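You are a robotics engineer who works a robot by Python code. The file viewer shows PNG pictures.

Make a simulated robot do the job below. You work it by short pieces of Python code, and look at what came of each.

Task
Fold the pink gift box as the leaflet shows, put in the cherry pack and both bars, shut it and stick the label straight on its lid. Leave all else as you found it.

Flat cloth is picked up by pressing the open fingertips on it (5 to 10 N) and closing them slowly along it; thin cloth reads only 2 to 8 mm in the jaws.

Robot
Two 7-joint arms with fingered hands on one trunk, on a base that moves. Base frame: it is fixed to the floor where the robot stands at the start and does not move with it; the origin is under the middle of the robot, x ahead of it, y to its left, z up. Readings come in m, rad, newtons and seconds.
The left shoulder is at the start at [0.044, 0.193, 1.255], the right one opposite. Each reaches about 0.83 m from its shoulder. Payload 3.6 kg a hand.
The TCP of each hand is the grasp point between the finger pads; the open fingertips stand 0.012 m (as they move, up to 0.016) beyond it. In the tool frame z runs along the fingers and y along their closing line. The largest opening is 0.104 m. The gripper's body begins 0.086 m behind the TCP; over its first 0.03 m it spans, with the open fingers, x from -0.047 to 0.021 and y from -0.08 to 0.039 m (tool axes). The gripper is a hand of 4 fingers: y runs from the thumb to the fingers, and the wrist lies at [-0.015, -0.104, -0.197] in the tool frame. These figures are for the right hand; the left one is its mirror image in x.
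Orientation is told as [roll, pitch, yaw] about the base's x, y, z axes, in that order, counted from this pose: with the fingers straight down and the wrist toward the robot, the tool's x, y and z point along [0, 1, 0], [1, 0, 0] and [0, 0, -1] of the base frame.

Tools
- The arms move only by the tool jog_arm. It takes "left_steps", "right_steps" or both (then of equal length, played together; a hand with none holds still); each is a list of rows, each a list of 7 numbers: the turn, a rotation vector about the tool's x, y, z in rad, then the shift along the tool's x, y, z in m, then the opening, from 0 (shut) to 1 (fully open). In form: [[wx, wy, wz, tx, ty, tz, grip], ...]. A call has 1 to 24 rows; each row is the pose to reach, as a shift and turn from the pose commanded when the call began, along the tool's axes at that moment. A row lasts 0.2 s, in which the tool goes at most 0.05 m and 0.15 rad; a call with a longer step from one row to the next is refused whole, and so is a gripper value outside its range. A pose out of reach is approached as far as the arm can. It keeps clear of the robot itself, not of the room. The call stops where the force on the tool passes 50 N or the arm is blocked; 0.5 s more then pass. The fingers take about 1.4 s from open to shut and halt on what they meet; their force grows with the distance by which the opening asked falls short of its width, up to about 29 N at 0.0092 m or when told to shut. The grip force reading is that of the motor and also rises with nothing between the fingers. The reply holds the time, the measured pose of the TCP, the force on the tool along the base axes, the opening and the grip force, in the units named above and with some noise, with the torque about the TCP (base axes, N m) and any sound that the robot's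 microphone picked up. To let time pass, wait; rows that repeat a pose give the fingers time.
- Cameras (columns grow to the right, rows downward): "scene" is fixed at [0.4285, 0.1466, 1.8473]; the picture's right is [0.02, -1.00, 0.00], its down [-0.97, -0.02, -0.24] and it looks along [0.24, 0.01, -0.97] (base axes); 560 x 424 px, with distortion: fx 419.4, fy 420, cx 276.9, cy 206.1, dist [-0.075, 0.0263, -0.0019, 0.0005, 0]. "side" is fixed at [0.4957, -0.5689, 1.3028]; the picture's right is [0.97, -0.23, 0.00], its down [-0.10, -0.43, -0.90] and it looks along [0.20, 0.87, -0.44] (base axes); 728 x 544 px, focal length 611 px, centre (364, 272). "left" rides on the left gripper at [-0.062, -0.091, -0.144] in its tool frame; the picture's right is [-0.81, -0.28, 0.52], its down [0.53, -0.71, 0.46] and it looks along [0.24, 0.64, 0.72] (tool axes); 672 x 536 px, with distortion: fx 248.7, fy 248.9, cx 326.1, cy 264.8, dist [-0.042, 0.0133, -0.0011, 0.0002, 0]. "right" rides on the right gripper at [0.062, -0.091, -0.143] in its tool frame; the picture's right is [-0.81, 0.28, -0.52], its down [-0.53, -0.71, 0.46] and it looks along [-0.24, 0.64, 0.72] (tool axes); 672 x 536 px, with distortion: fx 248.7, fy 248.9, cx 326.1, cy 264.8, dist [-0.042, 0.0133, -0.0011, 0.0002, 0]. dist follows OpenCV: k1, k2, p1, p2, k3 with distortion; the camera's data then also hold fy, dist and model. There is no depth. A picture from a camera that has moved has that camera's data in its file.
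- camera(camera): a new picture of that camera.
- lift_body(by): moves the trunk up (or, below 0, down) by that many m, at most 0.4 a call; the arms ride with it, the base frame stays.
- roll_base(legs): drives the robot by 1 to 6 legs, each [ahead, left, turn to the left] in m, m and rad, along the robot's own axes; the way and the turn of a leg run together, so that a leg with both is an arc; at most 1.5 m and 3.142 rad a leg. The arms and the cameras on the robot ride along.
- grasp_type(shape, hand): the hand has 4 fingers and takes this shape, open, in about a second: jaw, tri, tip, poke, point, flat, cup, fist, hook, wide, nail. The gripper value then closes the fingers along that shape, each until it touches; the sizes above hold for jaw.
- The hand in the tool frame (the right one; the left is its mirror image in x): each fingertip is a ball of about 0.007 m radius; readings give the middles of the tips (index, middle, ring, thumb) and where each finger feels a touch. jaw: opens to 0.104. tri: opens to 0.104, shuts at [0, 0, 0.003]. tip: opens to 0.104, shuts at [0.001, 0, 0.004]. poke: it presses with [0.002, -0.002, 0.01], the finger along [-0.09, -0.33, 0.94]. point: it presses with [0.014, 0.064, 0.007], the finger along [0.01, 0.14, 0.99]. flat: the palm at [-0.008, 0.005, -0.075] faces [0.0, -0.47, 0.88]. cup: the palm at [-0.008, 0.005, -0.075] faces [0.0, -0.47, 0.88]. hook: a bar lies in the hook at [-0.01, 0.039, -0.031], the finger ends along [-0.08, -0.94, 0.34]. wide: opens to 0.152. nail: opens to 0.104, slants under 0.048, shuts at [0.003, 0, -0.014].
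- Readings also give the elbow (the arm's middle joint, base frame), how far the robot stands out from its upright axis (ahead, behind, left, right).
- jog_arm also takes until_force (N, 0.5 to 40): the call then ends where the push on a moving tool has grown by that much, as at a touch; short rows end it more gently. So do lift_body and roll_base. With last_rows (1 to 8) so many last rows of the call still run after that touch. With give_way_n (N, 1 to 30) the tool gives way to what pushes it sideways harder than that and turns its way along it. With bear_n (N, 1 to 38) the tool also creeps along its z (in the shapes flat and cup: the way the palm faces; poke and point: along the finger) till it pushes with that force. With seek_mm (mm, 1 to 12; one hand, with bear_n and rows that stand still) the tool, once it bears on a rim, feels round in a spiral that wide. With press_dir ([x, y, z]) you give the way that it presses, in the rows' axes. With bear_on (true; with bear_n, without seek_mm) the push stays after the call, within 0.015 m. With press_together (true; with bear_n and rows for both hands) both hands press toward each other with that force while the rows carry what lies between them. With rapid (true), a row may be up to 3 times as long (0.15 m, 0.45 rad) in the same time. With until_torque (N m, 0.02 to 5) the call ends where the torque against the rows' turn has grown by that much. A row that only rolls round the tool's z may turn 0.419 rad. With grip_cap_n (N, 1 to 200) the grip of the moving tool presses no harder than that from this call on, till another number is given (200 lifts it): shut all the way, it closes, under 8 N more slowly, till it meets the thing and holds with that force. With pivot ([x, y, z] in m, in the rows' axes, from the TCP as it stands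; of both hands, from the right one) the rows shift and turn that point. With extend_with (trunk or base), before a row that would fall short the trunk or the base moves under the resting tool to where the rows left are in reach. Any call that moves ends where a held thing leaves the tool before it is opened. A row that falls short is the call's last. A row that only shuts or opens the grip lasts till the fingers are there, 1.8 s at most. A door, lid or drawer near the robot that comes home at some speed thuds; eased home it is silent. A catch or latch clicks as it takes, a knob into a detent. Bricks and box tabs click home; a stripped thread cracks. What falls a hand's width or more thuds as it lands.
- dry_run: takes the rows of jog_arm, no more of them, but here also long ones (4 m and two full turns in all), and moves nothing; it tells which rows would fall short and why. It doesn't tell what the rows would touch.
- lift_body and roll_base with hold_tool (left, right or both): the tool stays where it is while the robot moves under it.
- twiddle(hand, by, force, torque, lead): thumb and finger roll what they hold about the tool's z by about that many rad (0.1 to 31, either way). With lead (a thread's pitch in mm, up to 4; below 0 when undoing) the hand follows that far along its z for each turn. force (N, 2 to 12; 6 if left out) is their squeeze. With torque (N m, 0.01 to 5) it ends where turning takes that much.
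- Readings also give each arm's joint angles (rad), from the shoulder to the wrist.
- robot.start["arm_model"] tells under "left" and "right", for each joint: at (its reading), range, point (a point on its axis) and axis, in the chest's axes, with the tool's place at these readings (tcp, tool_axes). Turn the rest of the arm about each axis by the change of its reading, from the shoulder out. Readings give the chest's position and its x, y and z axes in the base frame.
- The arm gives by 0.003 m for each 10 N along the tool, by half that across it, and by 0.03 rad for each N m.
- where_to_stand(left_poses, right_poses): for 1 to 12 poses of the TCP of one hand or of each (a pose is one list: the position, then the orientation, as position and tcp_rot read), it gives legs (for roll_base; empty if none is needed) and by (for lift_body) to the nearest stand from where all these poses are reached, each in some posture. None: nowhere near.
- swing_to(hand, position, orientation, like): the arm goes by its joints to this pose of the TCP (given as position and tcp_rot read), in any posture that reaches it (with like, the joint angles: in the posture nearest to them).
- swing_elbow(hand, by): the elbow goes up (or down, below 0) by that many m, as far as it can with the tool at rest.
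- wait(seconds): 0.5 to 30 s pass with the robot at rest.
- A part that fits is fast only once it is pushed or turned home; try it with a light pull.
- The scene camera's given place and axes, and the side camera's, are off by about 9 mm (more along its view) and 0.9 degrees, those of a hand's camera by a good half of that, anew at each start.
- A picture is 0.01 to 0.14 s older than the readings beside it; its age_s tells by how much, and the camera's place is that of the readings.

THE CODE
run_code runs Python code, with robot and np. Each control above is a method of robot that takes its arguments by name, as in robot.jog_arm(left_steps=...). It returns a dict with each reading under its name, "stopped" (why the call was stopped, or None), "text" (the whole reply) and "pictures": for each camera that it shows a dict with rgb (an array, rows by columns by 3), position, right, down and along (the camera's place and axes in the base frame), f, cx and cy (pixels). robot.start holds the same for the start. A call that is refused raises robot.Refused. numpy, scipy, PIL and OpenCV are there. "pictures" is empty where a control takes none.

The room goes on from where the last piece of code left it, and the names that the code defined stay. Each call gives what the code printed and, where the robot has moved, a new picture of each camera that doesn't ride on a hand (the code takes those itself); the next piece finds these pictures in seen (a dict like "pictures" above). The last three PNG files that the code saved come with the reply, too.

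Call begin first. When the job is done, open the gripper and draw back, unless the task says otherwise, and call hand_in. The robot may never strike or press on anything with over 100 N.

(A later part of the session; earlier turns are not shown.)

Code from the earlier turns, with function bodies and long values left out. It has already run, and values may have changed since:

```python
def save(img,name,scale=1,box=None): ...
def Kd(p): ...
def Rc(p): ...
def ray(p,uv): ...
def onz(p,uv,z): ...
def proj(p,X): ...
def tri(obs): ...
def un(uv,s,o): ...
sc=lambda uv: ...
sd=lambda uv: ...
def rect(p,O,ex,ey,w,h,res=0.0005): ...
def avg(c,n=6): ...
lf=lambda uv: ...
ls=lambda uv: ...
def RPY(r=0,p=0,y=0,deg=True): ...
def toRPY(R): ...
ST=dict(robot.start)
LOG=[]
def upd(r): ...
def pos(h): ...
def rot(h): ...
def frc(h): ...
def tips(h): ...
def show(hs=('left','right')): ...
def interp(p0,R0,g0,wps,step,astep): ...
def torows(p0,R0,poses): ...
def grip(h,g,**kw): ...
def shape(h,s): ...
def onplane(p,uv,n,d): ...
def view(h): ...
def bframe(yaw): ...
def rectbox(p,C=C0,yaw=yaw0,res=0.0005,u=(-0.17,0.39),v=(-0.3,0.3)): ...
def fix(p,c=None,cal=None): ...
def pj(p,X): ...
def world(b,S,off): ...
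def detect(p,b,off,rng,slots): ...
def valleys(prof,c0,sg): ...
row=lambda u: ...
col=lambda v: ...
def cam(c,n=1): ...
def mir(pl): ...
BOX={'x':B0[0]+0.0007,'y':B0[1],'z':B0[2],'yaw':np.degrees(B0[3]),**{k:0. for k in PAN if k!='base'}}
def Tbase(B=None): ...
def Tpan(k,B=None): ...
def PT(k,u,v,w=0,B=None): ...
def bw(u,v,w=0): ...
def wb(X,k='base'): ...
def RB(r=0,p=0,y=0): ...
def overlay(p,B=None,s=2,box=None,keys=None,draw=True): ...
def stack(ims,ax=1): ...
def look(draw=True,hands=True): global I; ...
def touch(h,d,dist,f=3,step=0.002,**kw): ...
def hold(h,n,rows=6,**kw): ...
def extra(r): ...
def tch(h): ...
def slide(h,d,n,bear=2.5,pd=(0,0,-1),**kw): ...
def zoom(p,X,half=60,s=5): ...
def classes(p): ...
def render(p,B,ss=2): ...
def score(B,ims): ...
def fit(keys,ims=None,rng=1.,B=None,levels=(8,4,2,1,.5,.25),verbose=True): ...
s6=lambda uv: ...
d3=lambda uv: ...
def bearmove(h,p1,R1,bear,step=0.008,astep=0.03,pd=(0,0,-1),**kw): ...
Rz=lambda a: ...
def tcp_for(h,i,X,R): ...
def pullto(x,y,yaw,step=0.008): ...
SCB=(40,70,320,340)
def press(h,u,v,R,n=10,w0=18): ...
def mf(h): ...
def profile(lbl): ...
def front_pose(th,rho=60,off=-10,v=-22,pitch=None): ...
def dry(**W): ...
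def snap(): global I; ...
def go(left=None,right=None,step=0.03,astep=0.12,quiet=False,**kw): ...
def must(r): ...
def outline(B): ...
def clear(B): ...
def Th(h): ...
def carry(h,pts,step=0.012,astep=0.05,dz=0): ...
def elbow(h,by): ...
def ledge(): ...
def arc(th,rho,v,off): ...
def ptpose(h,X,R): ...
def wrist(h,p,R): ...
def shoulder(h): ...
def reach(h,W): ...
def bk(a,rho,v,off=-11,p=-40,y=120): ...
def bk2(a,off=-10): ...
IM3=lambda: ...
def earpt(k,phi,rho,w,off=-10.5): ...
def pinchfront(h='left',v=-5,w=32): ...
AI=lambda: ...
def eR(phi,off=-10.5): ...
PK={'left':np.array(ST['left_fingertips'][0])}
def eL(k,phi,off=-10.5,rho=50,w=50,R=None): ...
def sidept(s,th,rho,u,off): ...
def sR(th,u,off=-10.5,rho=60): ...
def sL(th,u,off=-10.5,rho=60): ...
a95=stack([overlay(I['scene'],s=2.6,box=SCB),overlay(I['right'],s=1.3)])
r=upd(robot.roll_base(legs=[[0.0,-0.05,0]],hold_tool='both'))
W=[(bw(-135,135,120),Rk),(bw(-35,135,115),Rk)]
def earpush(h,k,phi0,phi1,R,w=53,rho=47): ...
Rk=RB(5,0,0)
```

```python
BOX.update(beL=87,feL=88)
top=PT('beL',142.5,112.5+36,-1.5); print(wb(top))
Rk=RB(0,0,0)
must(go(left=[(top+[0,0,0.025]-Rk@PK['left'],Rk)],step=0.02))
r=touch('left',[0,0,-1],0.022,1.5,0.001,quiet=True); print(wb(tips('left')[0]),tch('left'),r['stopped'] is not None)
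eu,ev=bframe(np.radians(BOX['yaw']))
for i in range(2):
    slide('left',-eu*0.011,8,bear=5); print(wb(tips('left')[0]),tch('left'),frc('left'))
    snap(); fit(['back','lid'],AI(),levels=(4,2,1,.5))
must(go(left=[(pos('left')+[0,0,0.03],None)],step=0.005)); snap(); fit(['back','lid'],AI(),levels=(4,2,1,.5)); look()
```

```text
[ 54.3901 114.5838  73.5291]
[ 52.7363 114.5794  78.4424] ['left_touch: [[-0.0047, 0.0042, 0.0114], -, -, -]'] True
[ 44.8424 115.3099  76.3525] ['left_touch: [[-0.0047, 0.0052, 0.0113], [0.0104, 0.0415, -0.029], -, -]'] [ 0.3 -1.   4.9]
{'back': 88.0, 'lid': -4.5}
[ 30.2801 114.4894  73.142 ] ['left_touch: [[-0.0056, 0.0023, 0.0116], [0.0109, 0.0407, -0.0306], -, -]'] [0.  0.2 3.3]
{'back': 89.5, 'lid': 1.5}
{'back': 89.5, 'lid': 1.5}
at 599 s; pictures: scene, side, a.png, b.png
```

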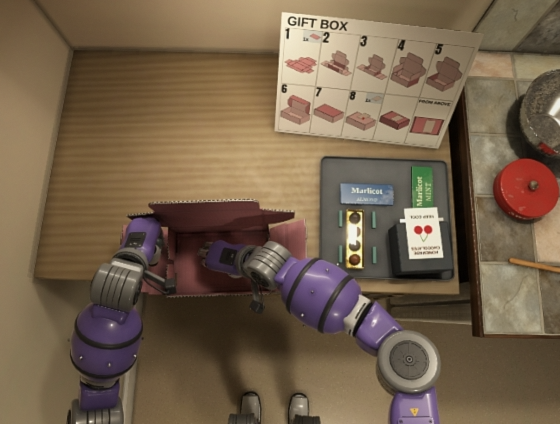

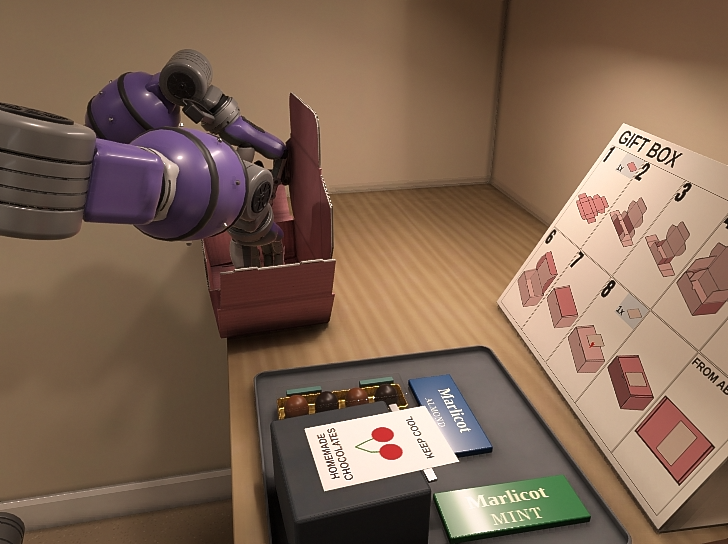

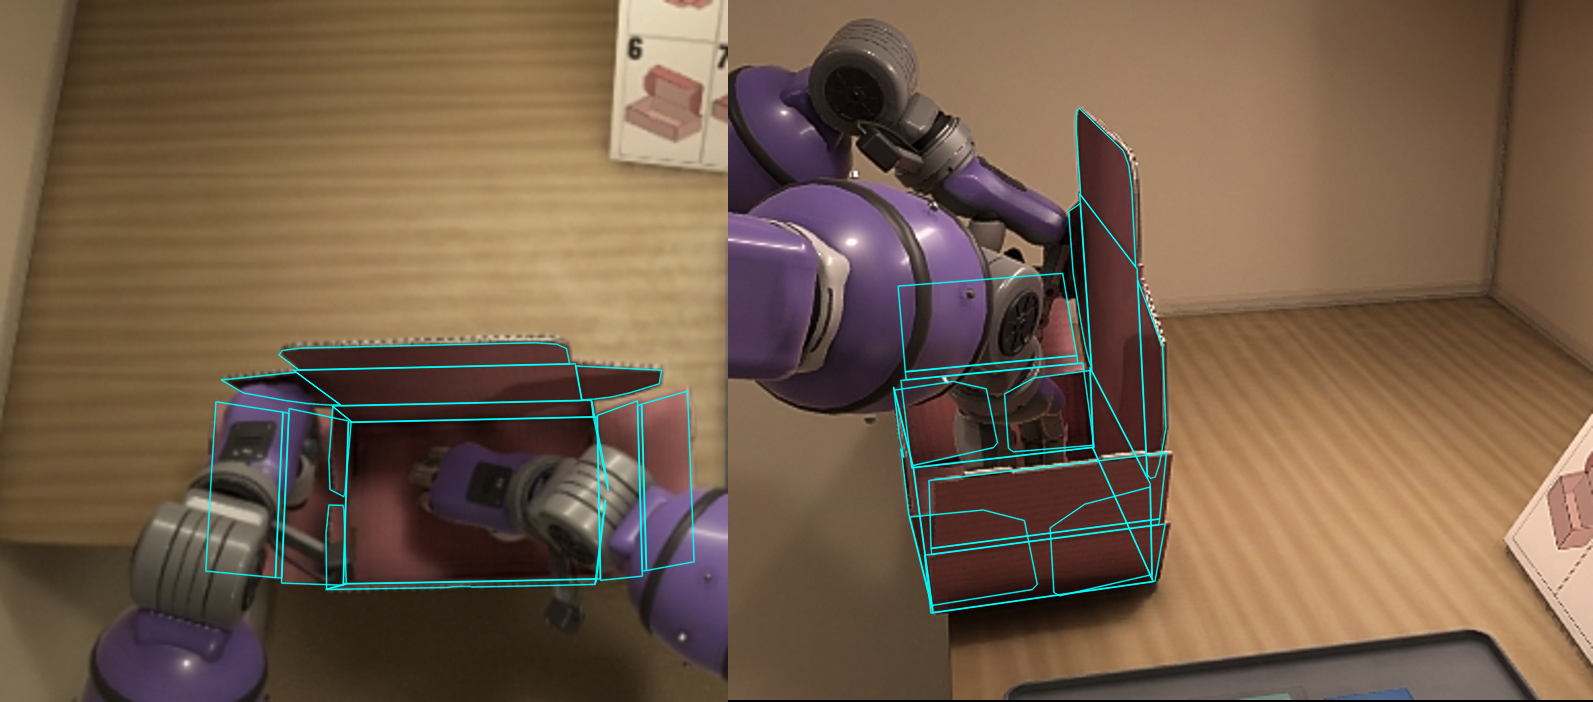

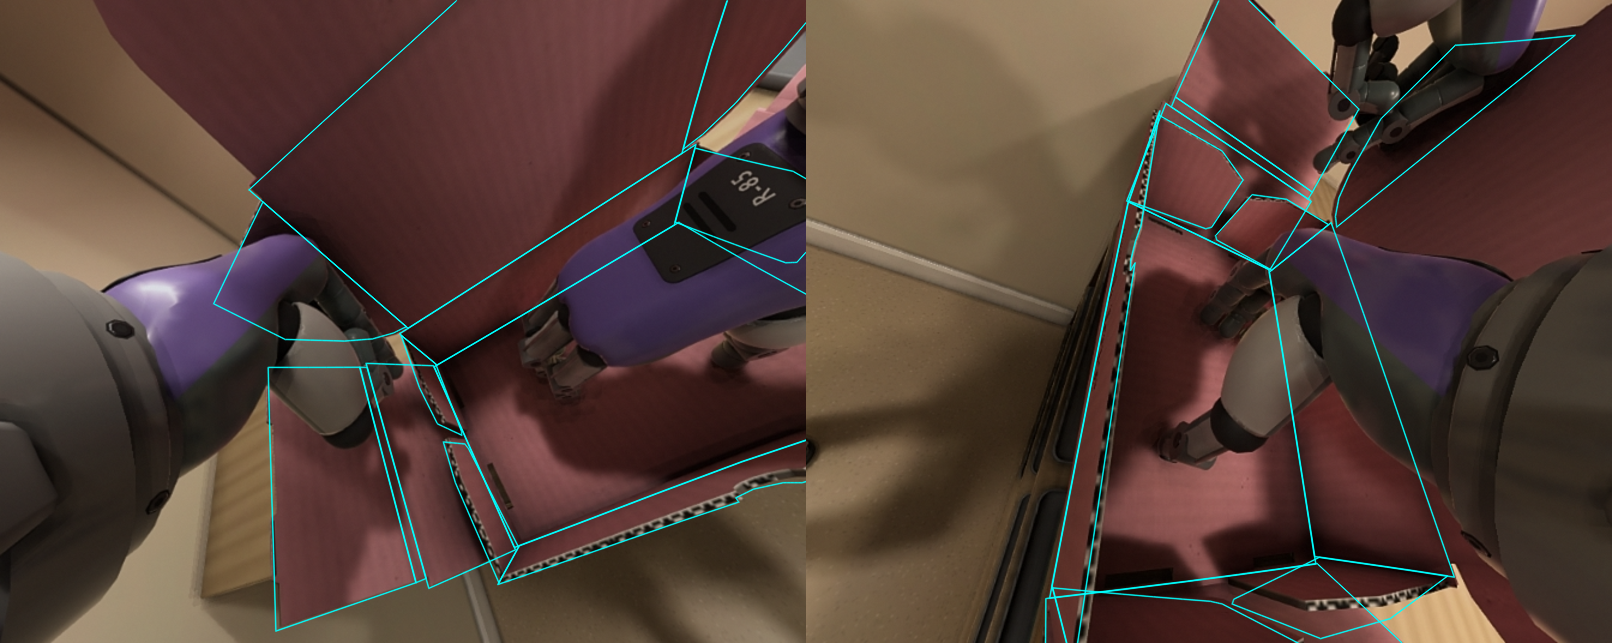

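```python
BOX.update(lid=1,beR=88)
Rk=RB(0,-15,0)
fp=lambda th,off:(PT('front',-74-58,55,off,dict(BOX,front=th))-Rk@PK['left'],Rk)
must(go(left=[(bw(-10,110,115),RB(0,0,0)),(bw(-110,70,112),RB(0,-5,0)),fp(84,-22)],step=0.02)); must(go(left=[fp(90,-10.5)],step=0.003)); print(mf('left'),tch('left'))
must(go(left=[fp(84,-22),(bw(-115,75,110),RB(0,-5,0)),(bw(-105,240,135),RB(0,0,-20))],step=0.02)); print(ledge())
BOX['front']=89
must(go(right=[(pos('right')+[0,0,0.008],None)])); grip('right',0.55); must(go(right=[(bw(-10,-45,18),RB(0,-1,72))],step=0.01)); press('right',-10,-45,RB(0,-1,72),22,14)
shape('left','jaw'); grip('left',0.6)
snap(); fit(['x','y','yaw','back','sideL','sideR'],list(I.values()),levels=(2,1,.5))
def jawpose(s,F,pitch,g,u=0,yaw=90):
    h='left' if s>0 else 'right'; R=RB(0,pitch,-s*yaw); tip=np.array([s*0.003,(7+52*g)/1000,0.004])
    return (bw(u,s*F[0],F[1])-R@tip,R,g)
def jaw2(s,F,T,u=0):
    D=np.hypot(T[0]-F[0],T[1]-F[1]); return jawpose(s,F,-np.degrees(np.arctan2(F[1]-T[1],T[0]-F[0])),np.clip((D-15)/104,0,1),u)
def wallF(th,r=137,off=13): a=np.radians(th); return (116+r*np.cos(a)+off*np.sin(a),-1.3+r*np.sin(a)-off*np.cos(a))
def flapF(be,rho=57,off=10):
    b_=np.radians(be); S2=np.array([116-6.8*np.sin(b_/2),71.4+6.8*np.cos(b_/2)])
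    return S2+rho*np.array([-np.sin(b_),np.cos(b_)])+off*np.array([np.cos(b_),np.sin(b_)])
def stage1(s): return [jawpose(s,wallF(t,135,np.interp(t,[55,90],[24,13])),-18,0.62,np.interp(t,[55,90],[-12,-5]),np.interp(t,[55,90],[42,75])) for t in range(55,91,5)]
def stage2(s): return [jawpose(s,flapF(b_,57,np.interp(b_,[0,40],[13,10])),-18,0.65,-3,np.interp(b_,[0,40],[75,90])) for b_ in range(10,71,10)]
def stage3(s,bs): return [jaw2(s,flapF(b_,np.interp(b_,[90,180],[56,50])),(125.5,np.interp(b_,[80,90,110,130,150,170,180],[62,57,47,38,31,26,24])),-3) for b_ in bs]
W=stage1(1)+stage2(1)+stage3(1,range(80,181,20)); reach('left',W); print([wrist('left',w[0],w[1])[1].round(3) for w in W]); dry(left=W); look()
```

```text
[ 0.44 -0.09  0.13] ['left_touch: [[-0.0047, 0.0126, -0.0094], -, -, -]']
0.657
  > ['stopped in row 2 (right hand): the held thing left the tool; the commanded pose is now the measured one']
  > []
right holds [ -8.2 -44.2  10.7] [-0.5 -1.7 20.9] ['right_touch: [-, [-0.0086, 0.0354, 0.0126], -, [0.0043, -0.042, 0.0112]]']
{'x': 0.5321, 'y': 0.2834, 'yaw': 2.9, 'back': 89.5, 'sideL': 58.0, 'sideR': 61.0}
wrist dist [0.455, 0.463, 0.471, 0.479, 0.487, 0.496, 0.505, 0.514, 0.523, 0.53, 0.538, 0.547, 0.545, 0.544, 0.544, 0.56, 0.55, 0.543, 0.538, 0.534, 0.531]
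[np.float64(0.63), np.float64(0.631), np.float64(0.631), np.float64(0.629), np.float64(0.625), np.float64(0.62), np.float64(0.613), np.float64(0.604), np.float64(0.597), np.float64(0.588), np.float64(0.578), np.float64(0.568), np.float64(0.559), np.float64(0.552), np.float64(0.545), np.float64(0.559), np.float64(0.536), np.float64(0.518), np.float64(0.502), np.float64(0.488), np.float64(0.479)]
every row is in reach
left fingertips at the last pose, as now bent (base frame): [[0.517, 0.357, 0.883], [0.534, 0.358, 0.883], [0.55, 0.358, 0.887], [0.519, 0.434, 0.891]]
at 616 s; pictures: scene, side, a.png, b.png
```

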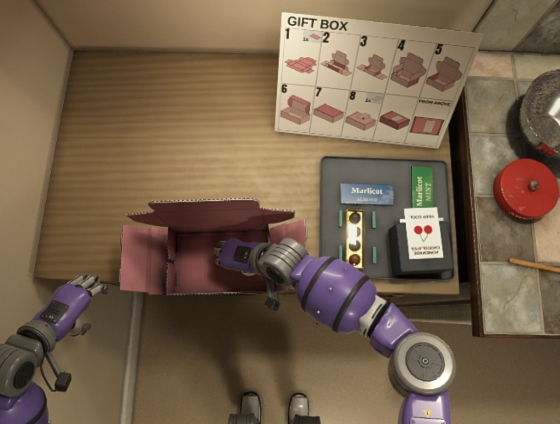

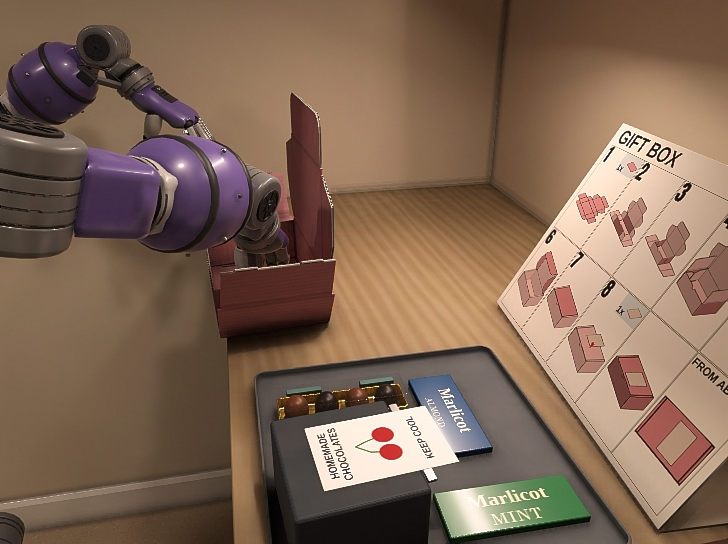

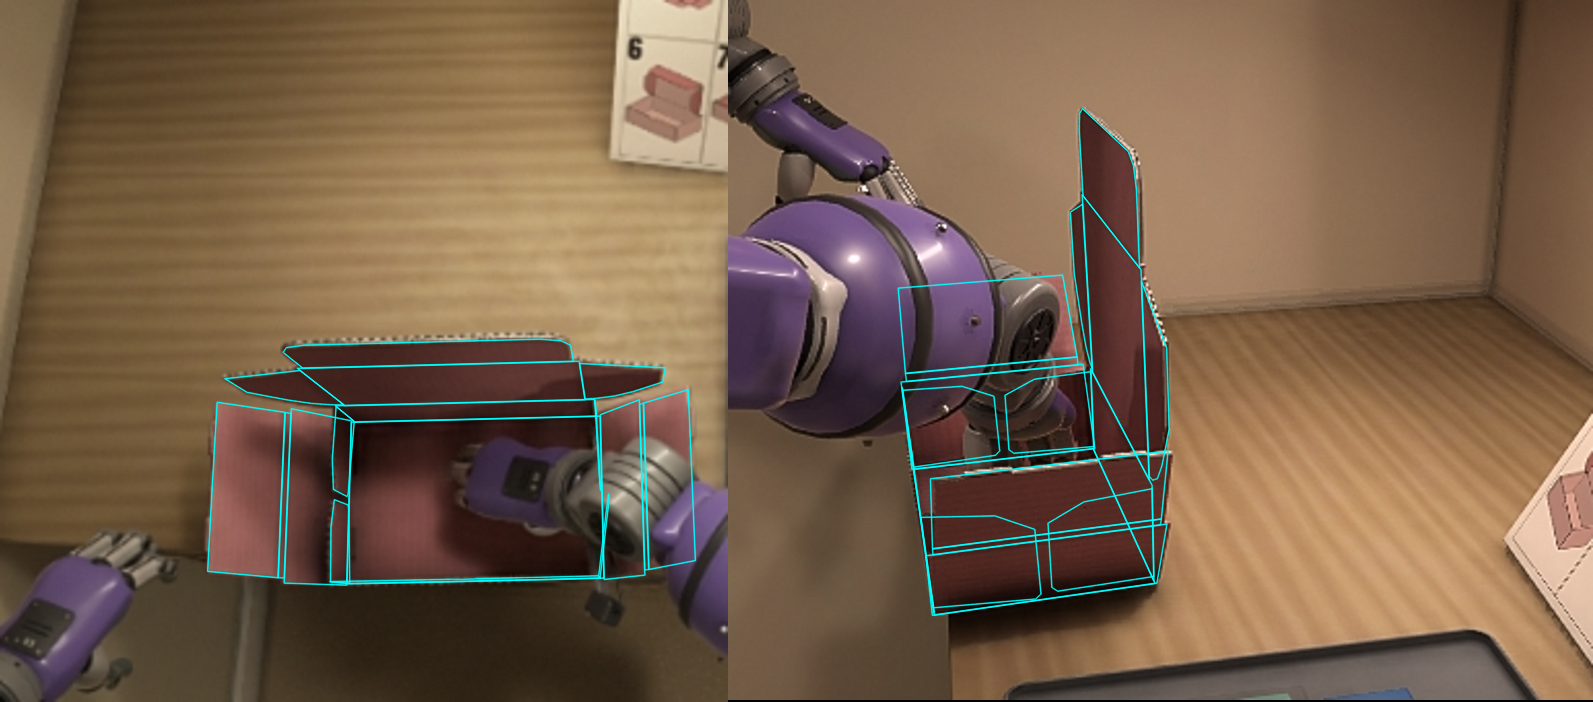

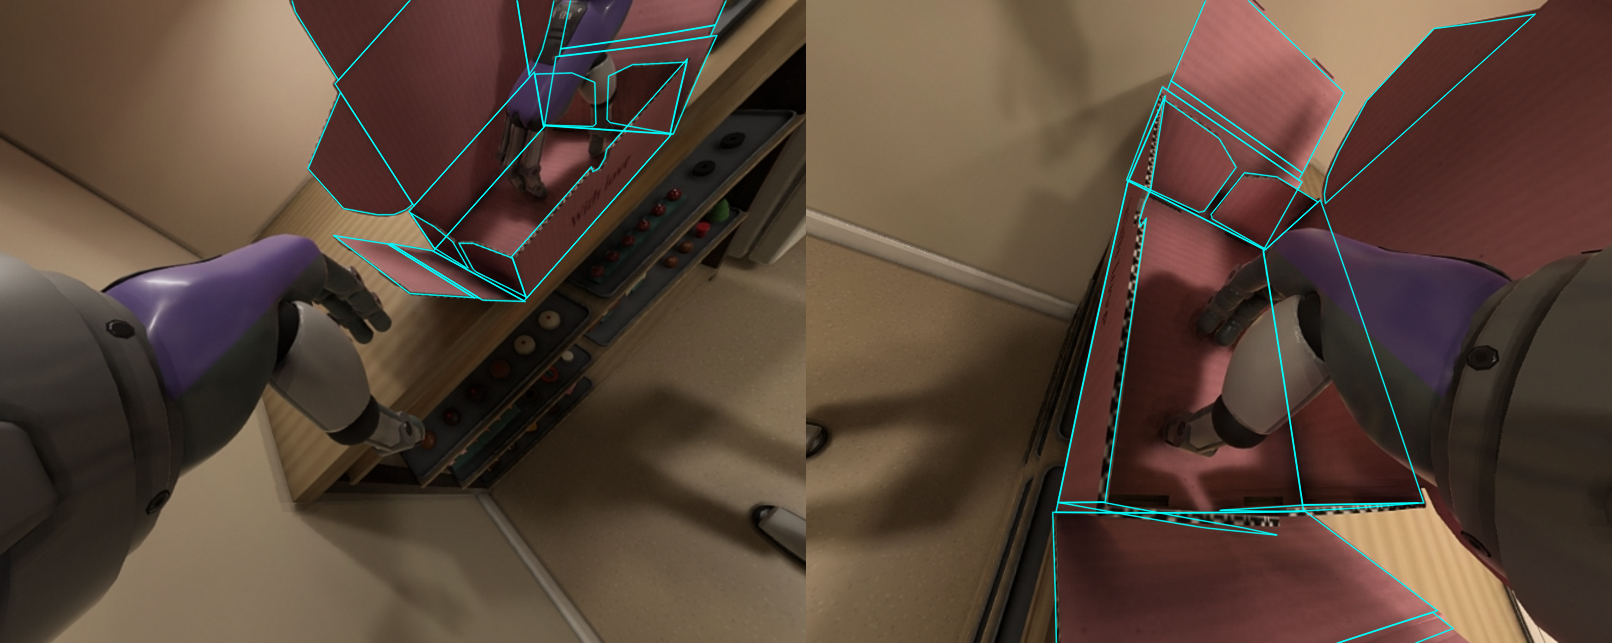

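```python
def sound(): return [l for t in LOG[-6:] for l in t.split('\n') if 'sound' in l or 'click' in l or 'thud' in l]
W=stage1(1)
must(go(left=[(W[0][0]+[-0.01,0.012,0],W[0][1],W[0][2]),W[0]],step=0.02)); print(ledge())
must(go(left=W[1:],step=0.008)); print(mf('left'),tch('left'),ledge())
BOX.update(sideL=88,stripL=10,inL=10); snap(); fit(['sideL','stripL','inL'],list(I.values()),levels=(4,2,1)); a95=stack([overlay(I['scene'],s=2.6,box=SCB),overlay(I['right'],s=1.3)])
must(go(left=stage2(1),step=0.008)); print(mf('left'),mf('right'),tch('left'),ledge(),sound())
BOX.update(sideL=90,stripL=35,inL=35); look(); save(a95,'c.png')
```

```text
!! left side near wall [0.579, 0.26, 0.554, 0.299] [0.0942, 0.5546, 1.0318]
0.703
[0.31 0.23 0.12] ['left_touch: [-, [0.0086, 0.0584, -0.0059], -, -]'] 0.68
{'sideL': 80.0, 'stripL': 12.0, 'inL': 10.0}
[0.25 0.39 1.47] [ 2.04  3.55 22.13] ['left_touch: [[-0.0098, 0.0439, 0.0119], [0.0078, 0.0415, 0.0115], -, -]'] 0.622 []
at 627 s; pictures: scene, side, a.png, b.png, c.png
```

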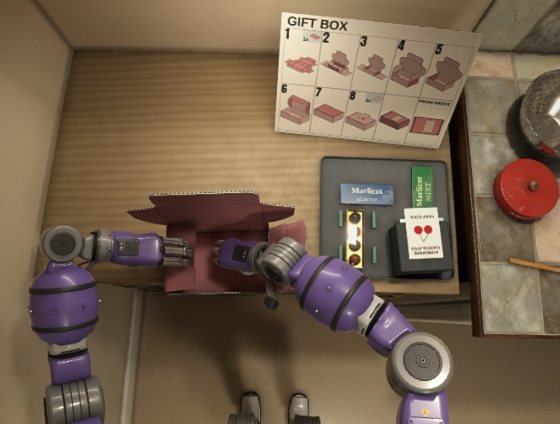

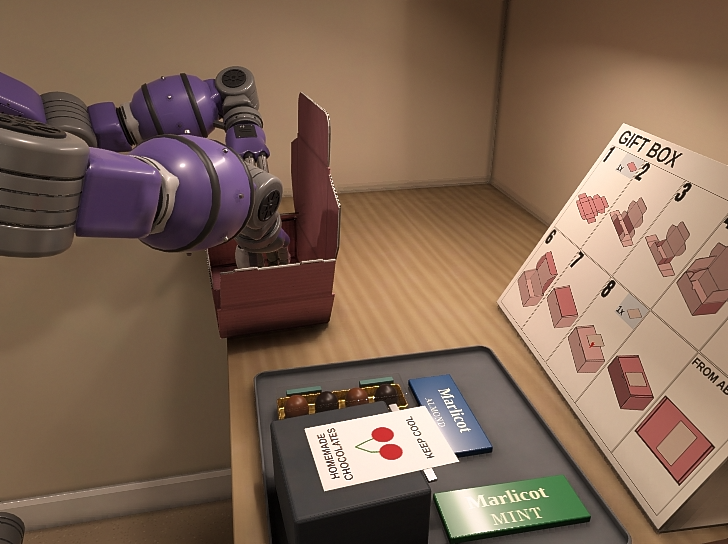

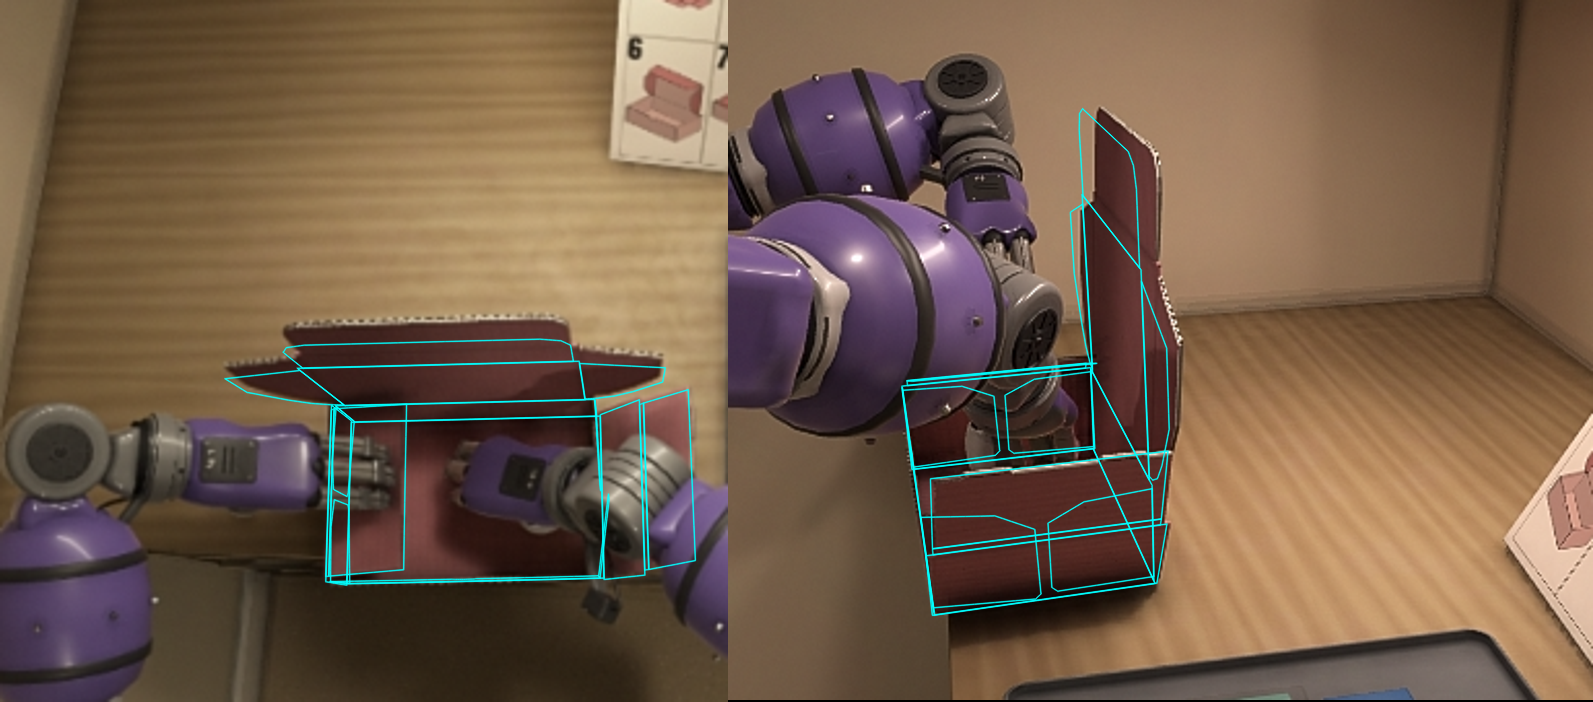

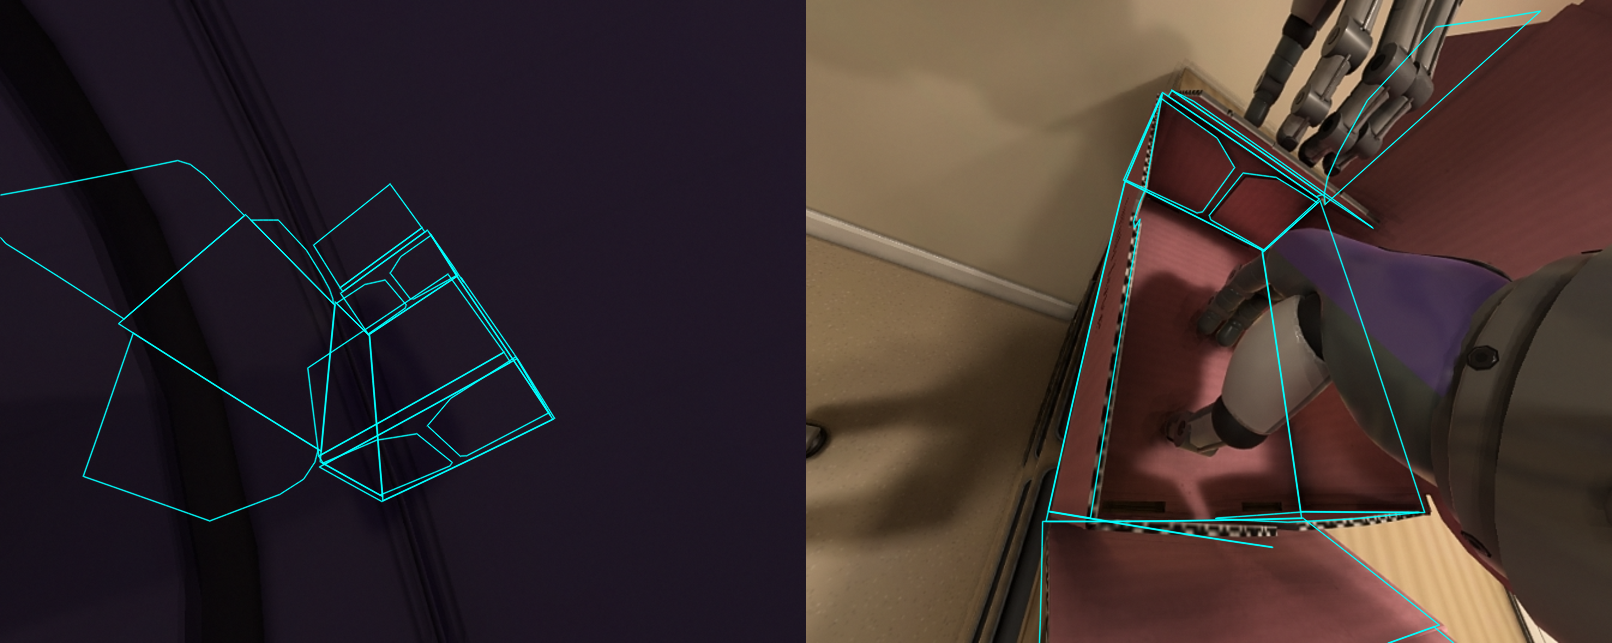

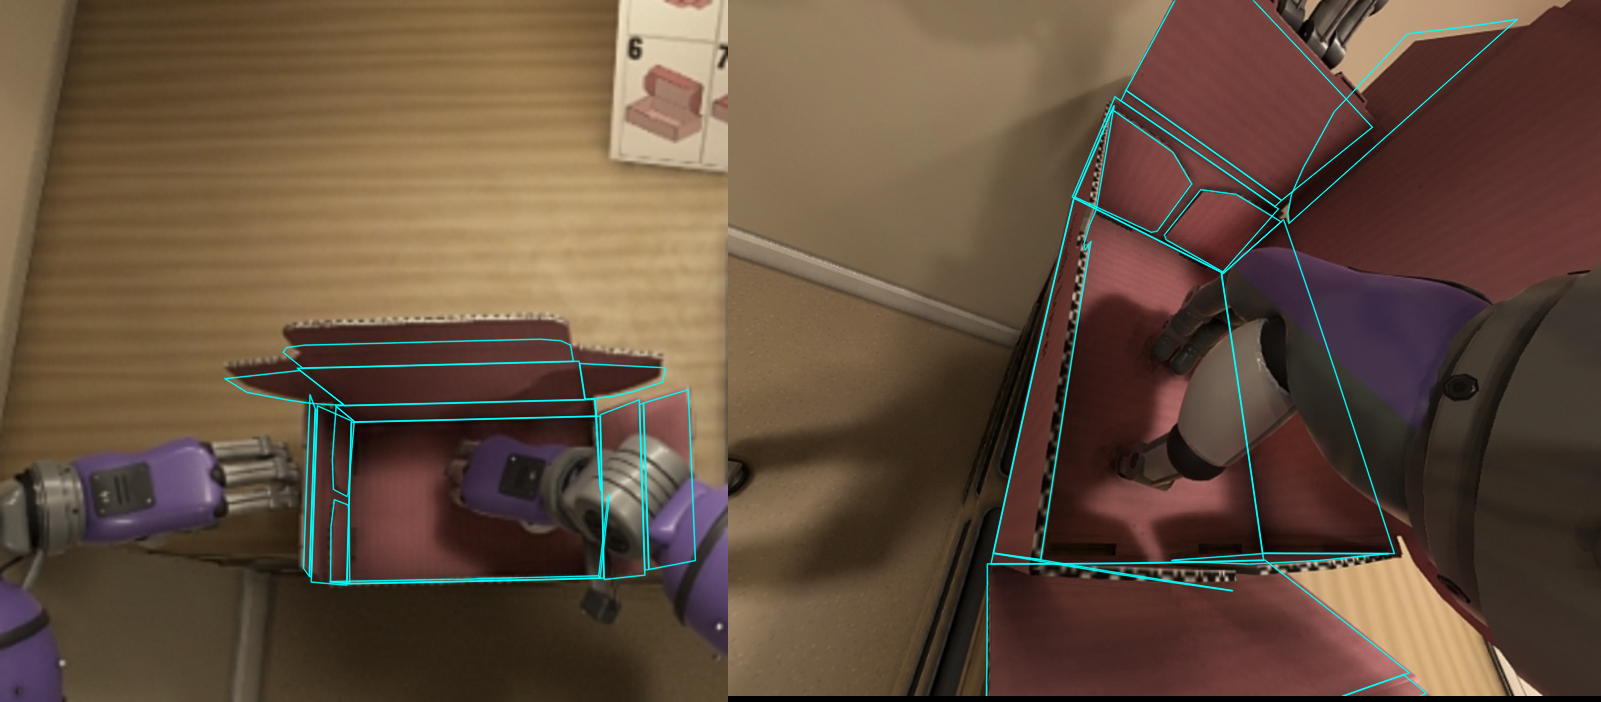

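```python
fit(['back','lid'],AI(),levels=(2,1,.5))
r=go(left=stage3(1,range(75,136,5)),step=0.008); print(r['stopped'],mf('left'),mf('right'),tch('left'),ST['left_grip_force'],sound()); print(wb(tips('left')).round(1))
BOX.update(sideL=90,stripL=68,inL=67); look(); save(stack([overlay(I['right'],s=2.6,box=(200,40,520,300),draw=False),overlay(I['scene'],s=6,box=(130,200,260,310),draw=False)]),'c.png')
```

```text
{'back': 86.0, 'lid': 2.5}
None [-0.16 -0.31  2.21] [ 1.25  1.64 22.34] ['left_touch: [[-0.006, 0.0239, 0.0084], [0.0112, 0.0268, 0.011], -, -]'] 0.4 []
[[-13.2  68.6  43.1]
 [  2.9  66.2  43.7]
 [ 19.7  70.   47.6]
 [ -7.1 124.1  36.8]]
at 632 s; pictures: scene, side, a.png, b.png, c.png
```

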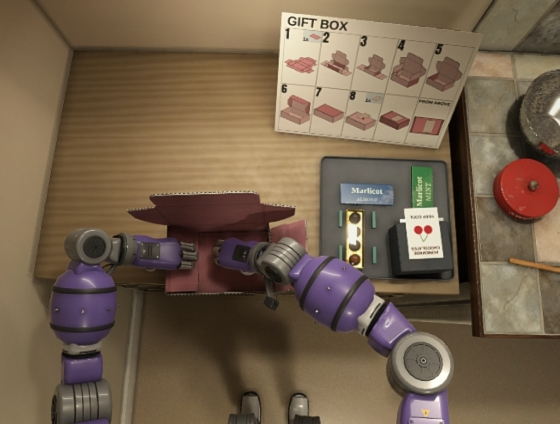

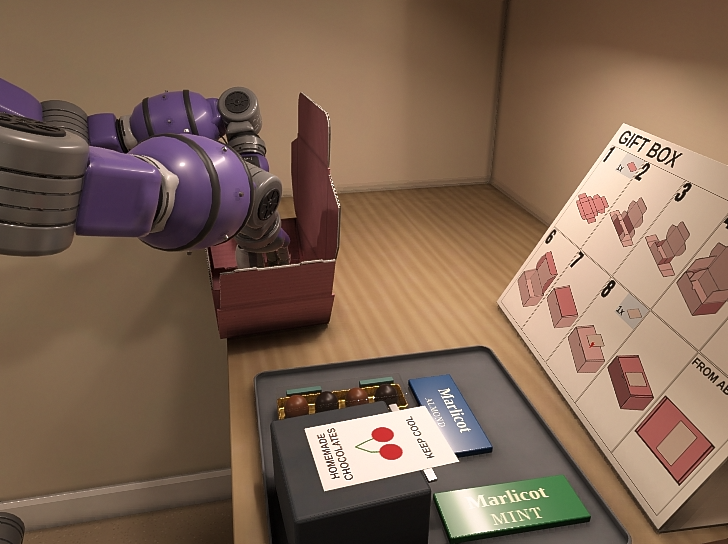

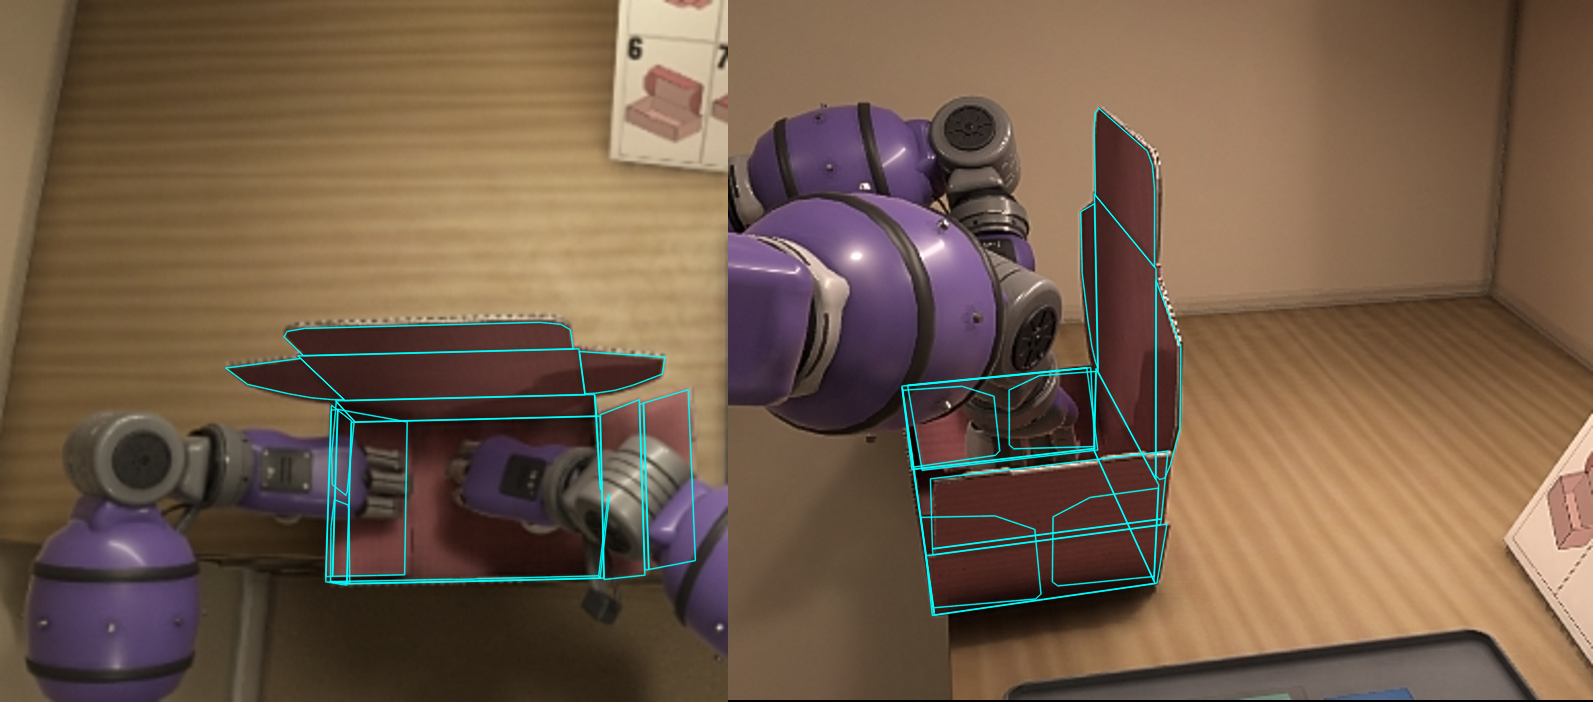

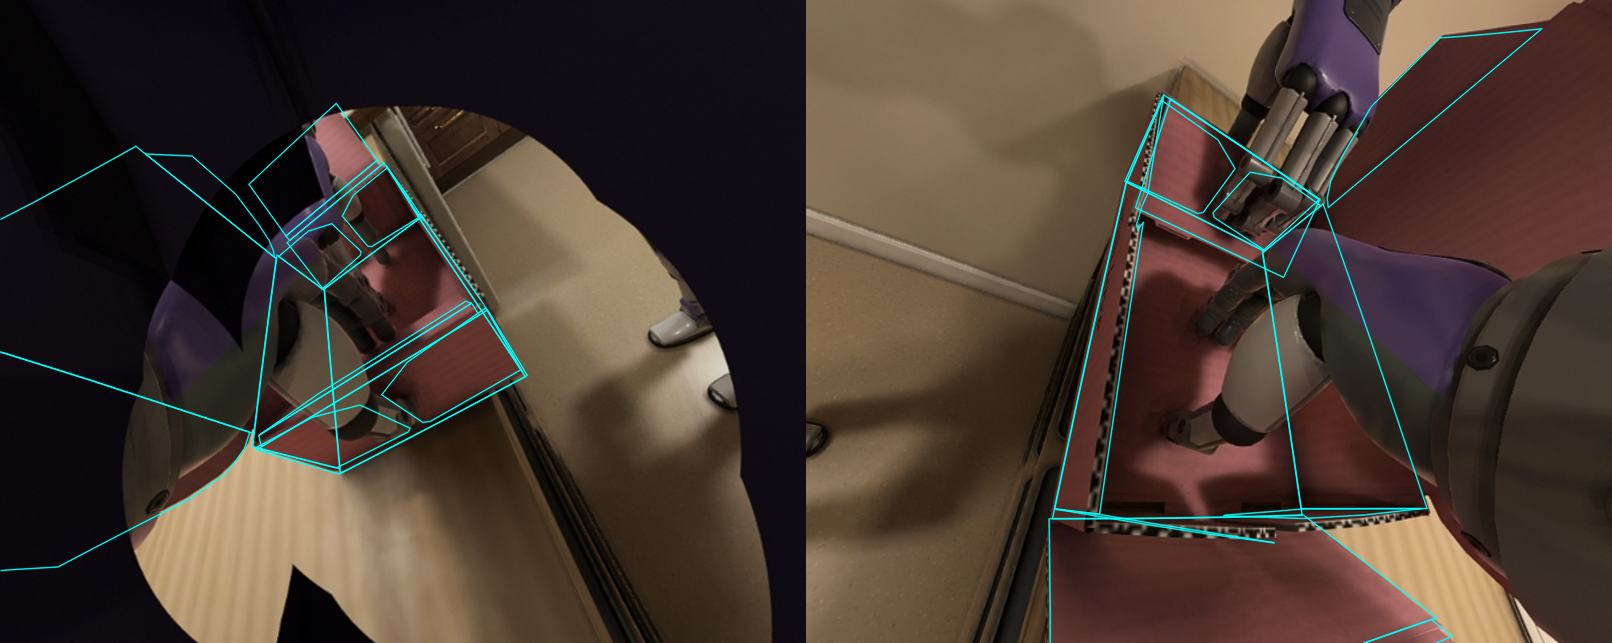

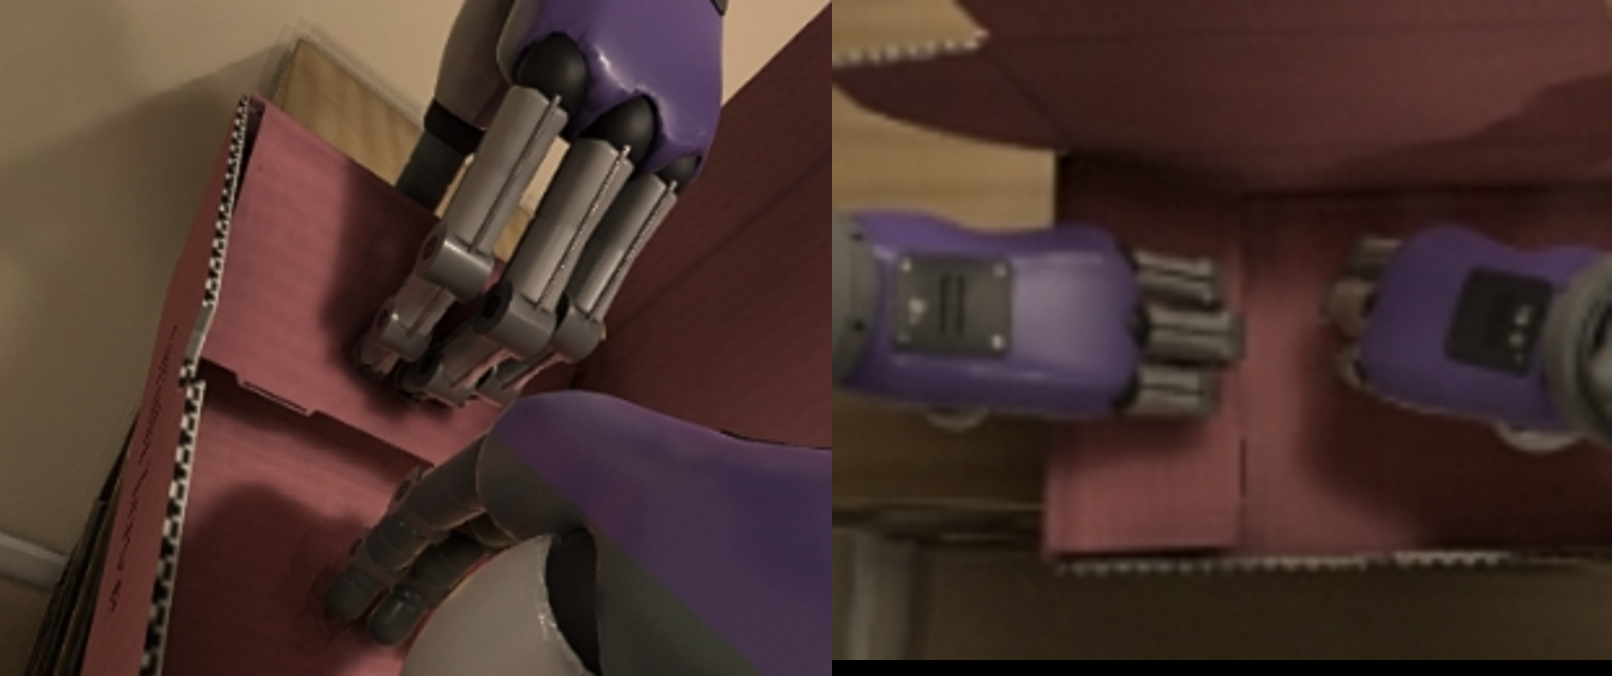

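```python
n0=len(LOG)
r=go(left=stage3(1,range(140,166,5)),step=0.006,grip_cap_n=20); print(r['stopped'],mf('left'),tch('left'),ST['left_grip_force'],ST['left_grip_width']); print(wb(tips('left')).round(1))
snap(); i1=overlay(I['right'],s=2.6,box=(200,40,520,300),draw=False)
r=go(left=stage3(1,[168,171,174,177,180,180]),step=0.004); print(r['stopped'],mf('left'),tch('left'),ST['left_grip_force'],ST['left_grip_width']); print(wb(tips('left')).round(1))
BOX.update(sideL=90,stripL=90,inL=90); look(); save(stack([i1,overlay(I['right'],s=2.6,box=(200,40,520,300),draw=False)]),'c.png')
```

```text
None [-0.19 -0.02  3.73] ['left_touch: [[-0.0063, 0.0155, 0.0057], [0.0114, 0.0134, 0.0048], -, [-0.0002, -0.01, 0.0017]]'] 10.2 0.0251
[[-11.5  86.6  26. ]
 [  4.9  86.2  26.8]
 [ 21.7  86.3  30.8]
 [ -5.6 120.7  29.5]]
None [-1.11 -8.53 10.12] ['left_touch: [[-0.0059, 0.0142, 0.0046], [0.013, 0.0159, 0.0076], [0.0273, 0.0115, 0.0011], [0.0003, -0.0102, 0.0008]]'] 20.2 0.0233
[[-12.9  89.5  26.5]
 [  3.9  87.9  26.4]
 [ 20.2  89.6  31. ]
 [ -6.3 121.4  30.8]]
at 636 s; pictures: scene, side, a.png, b.png, c.png
```

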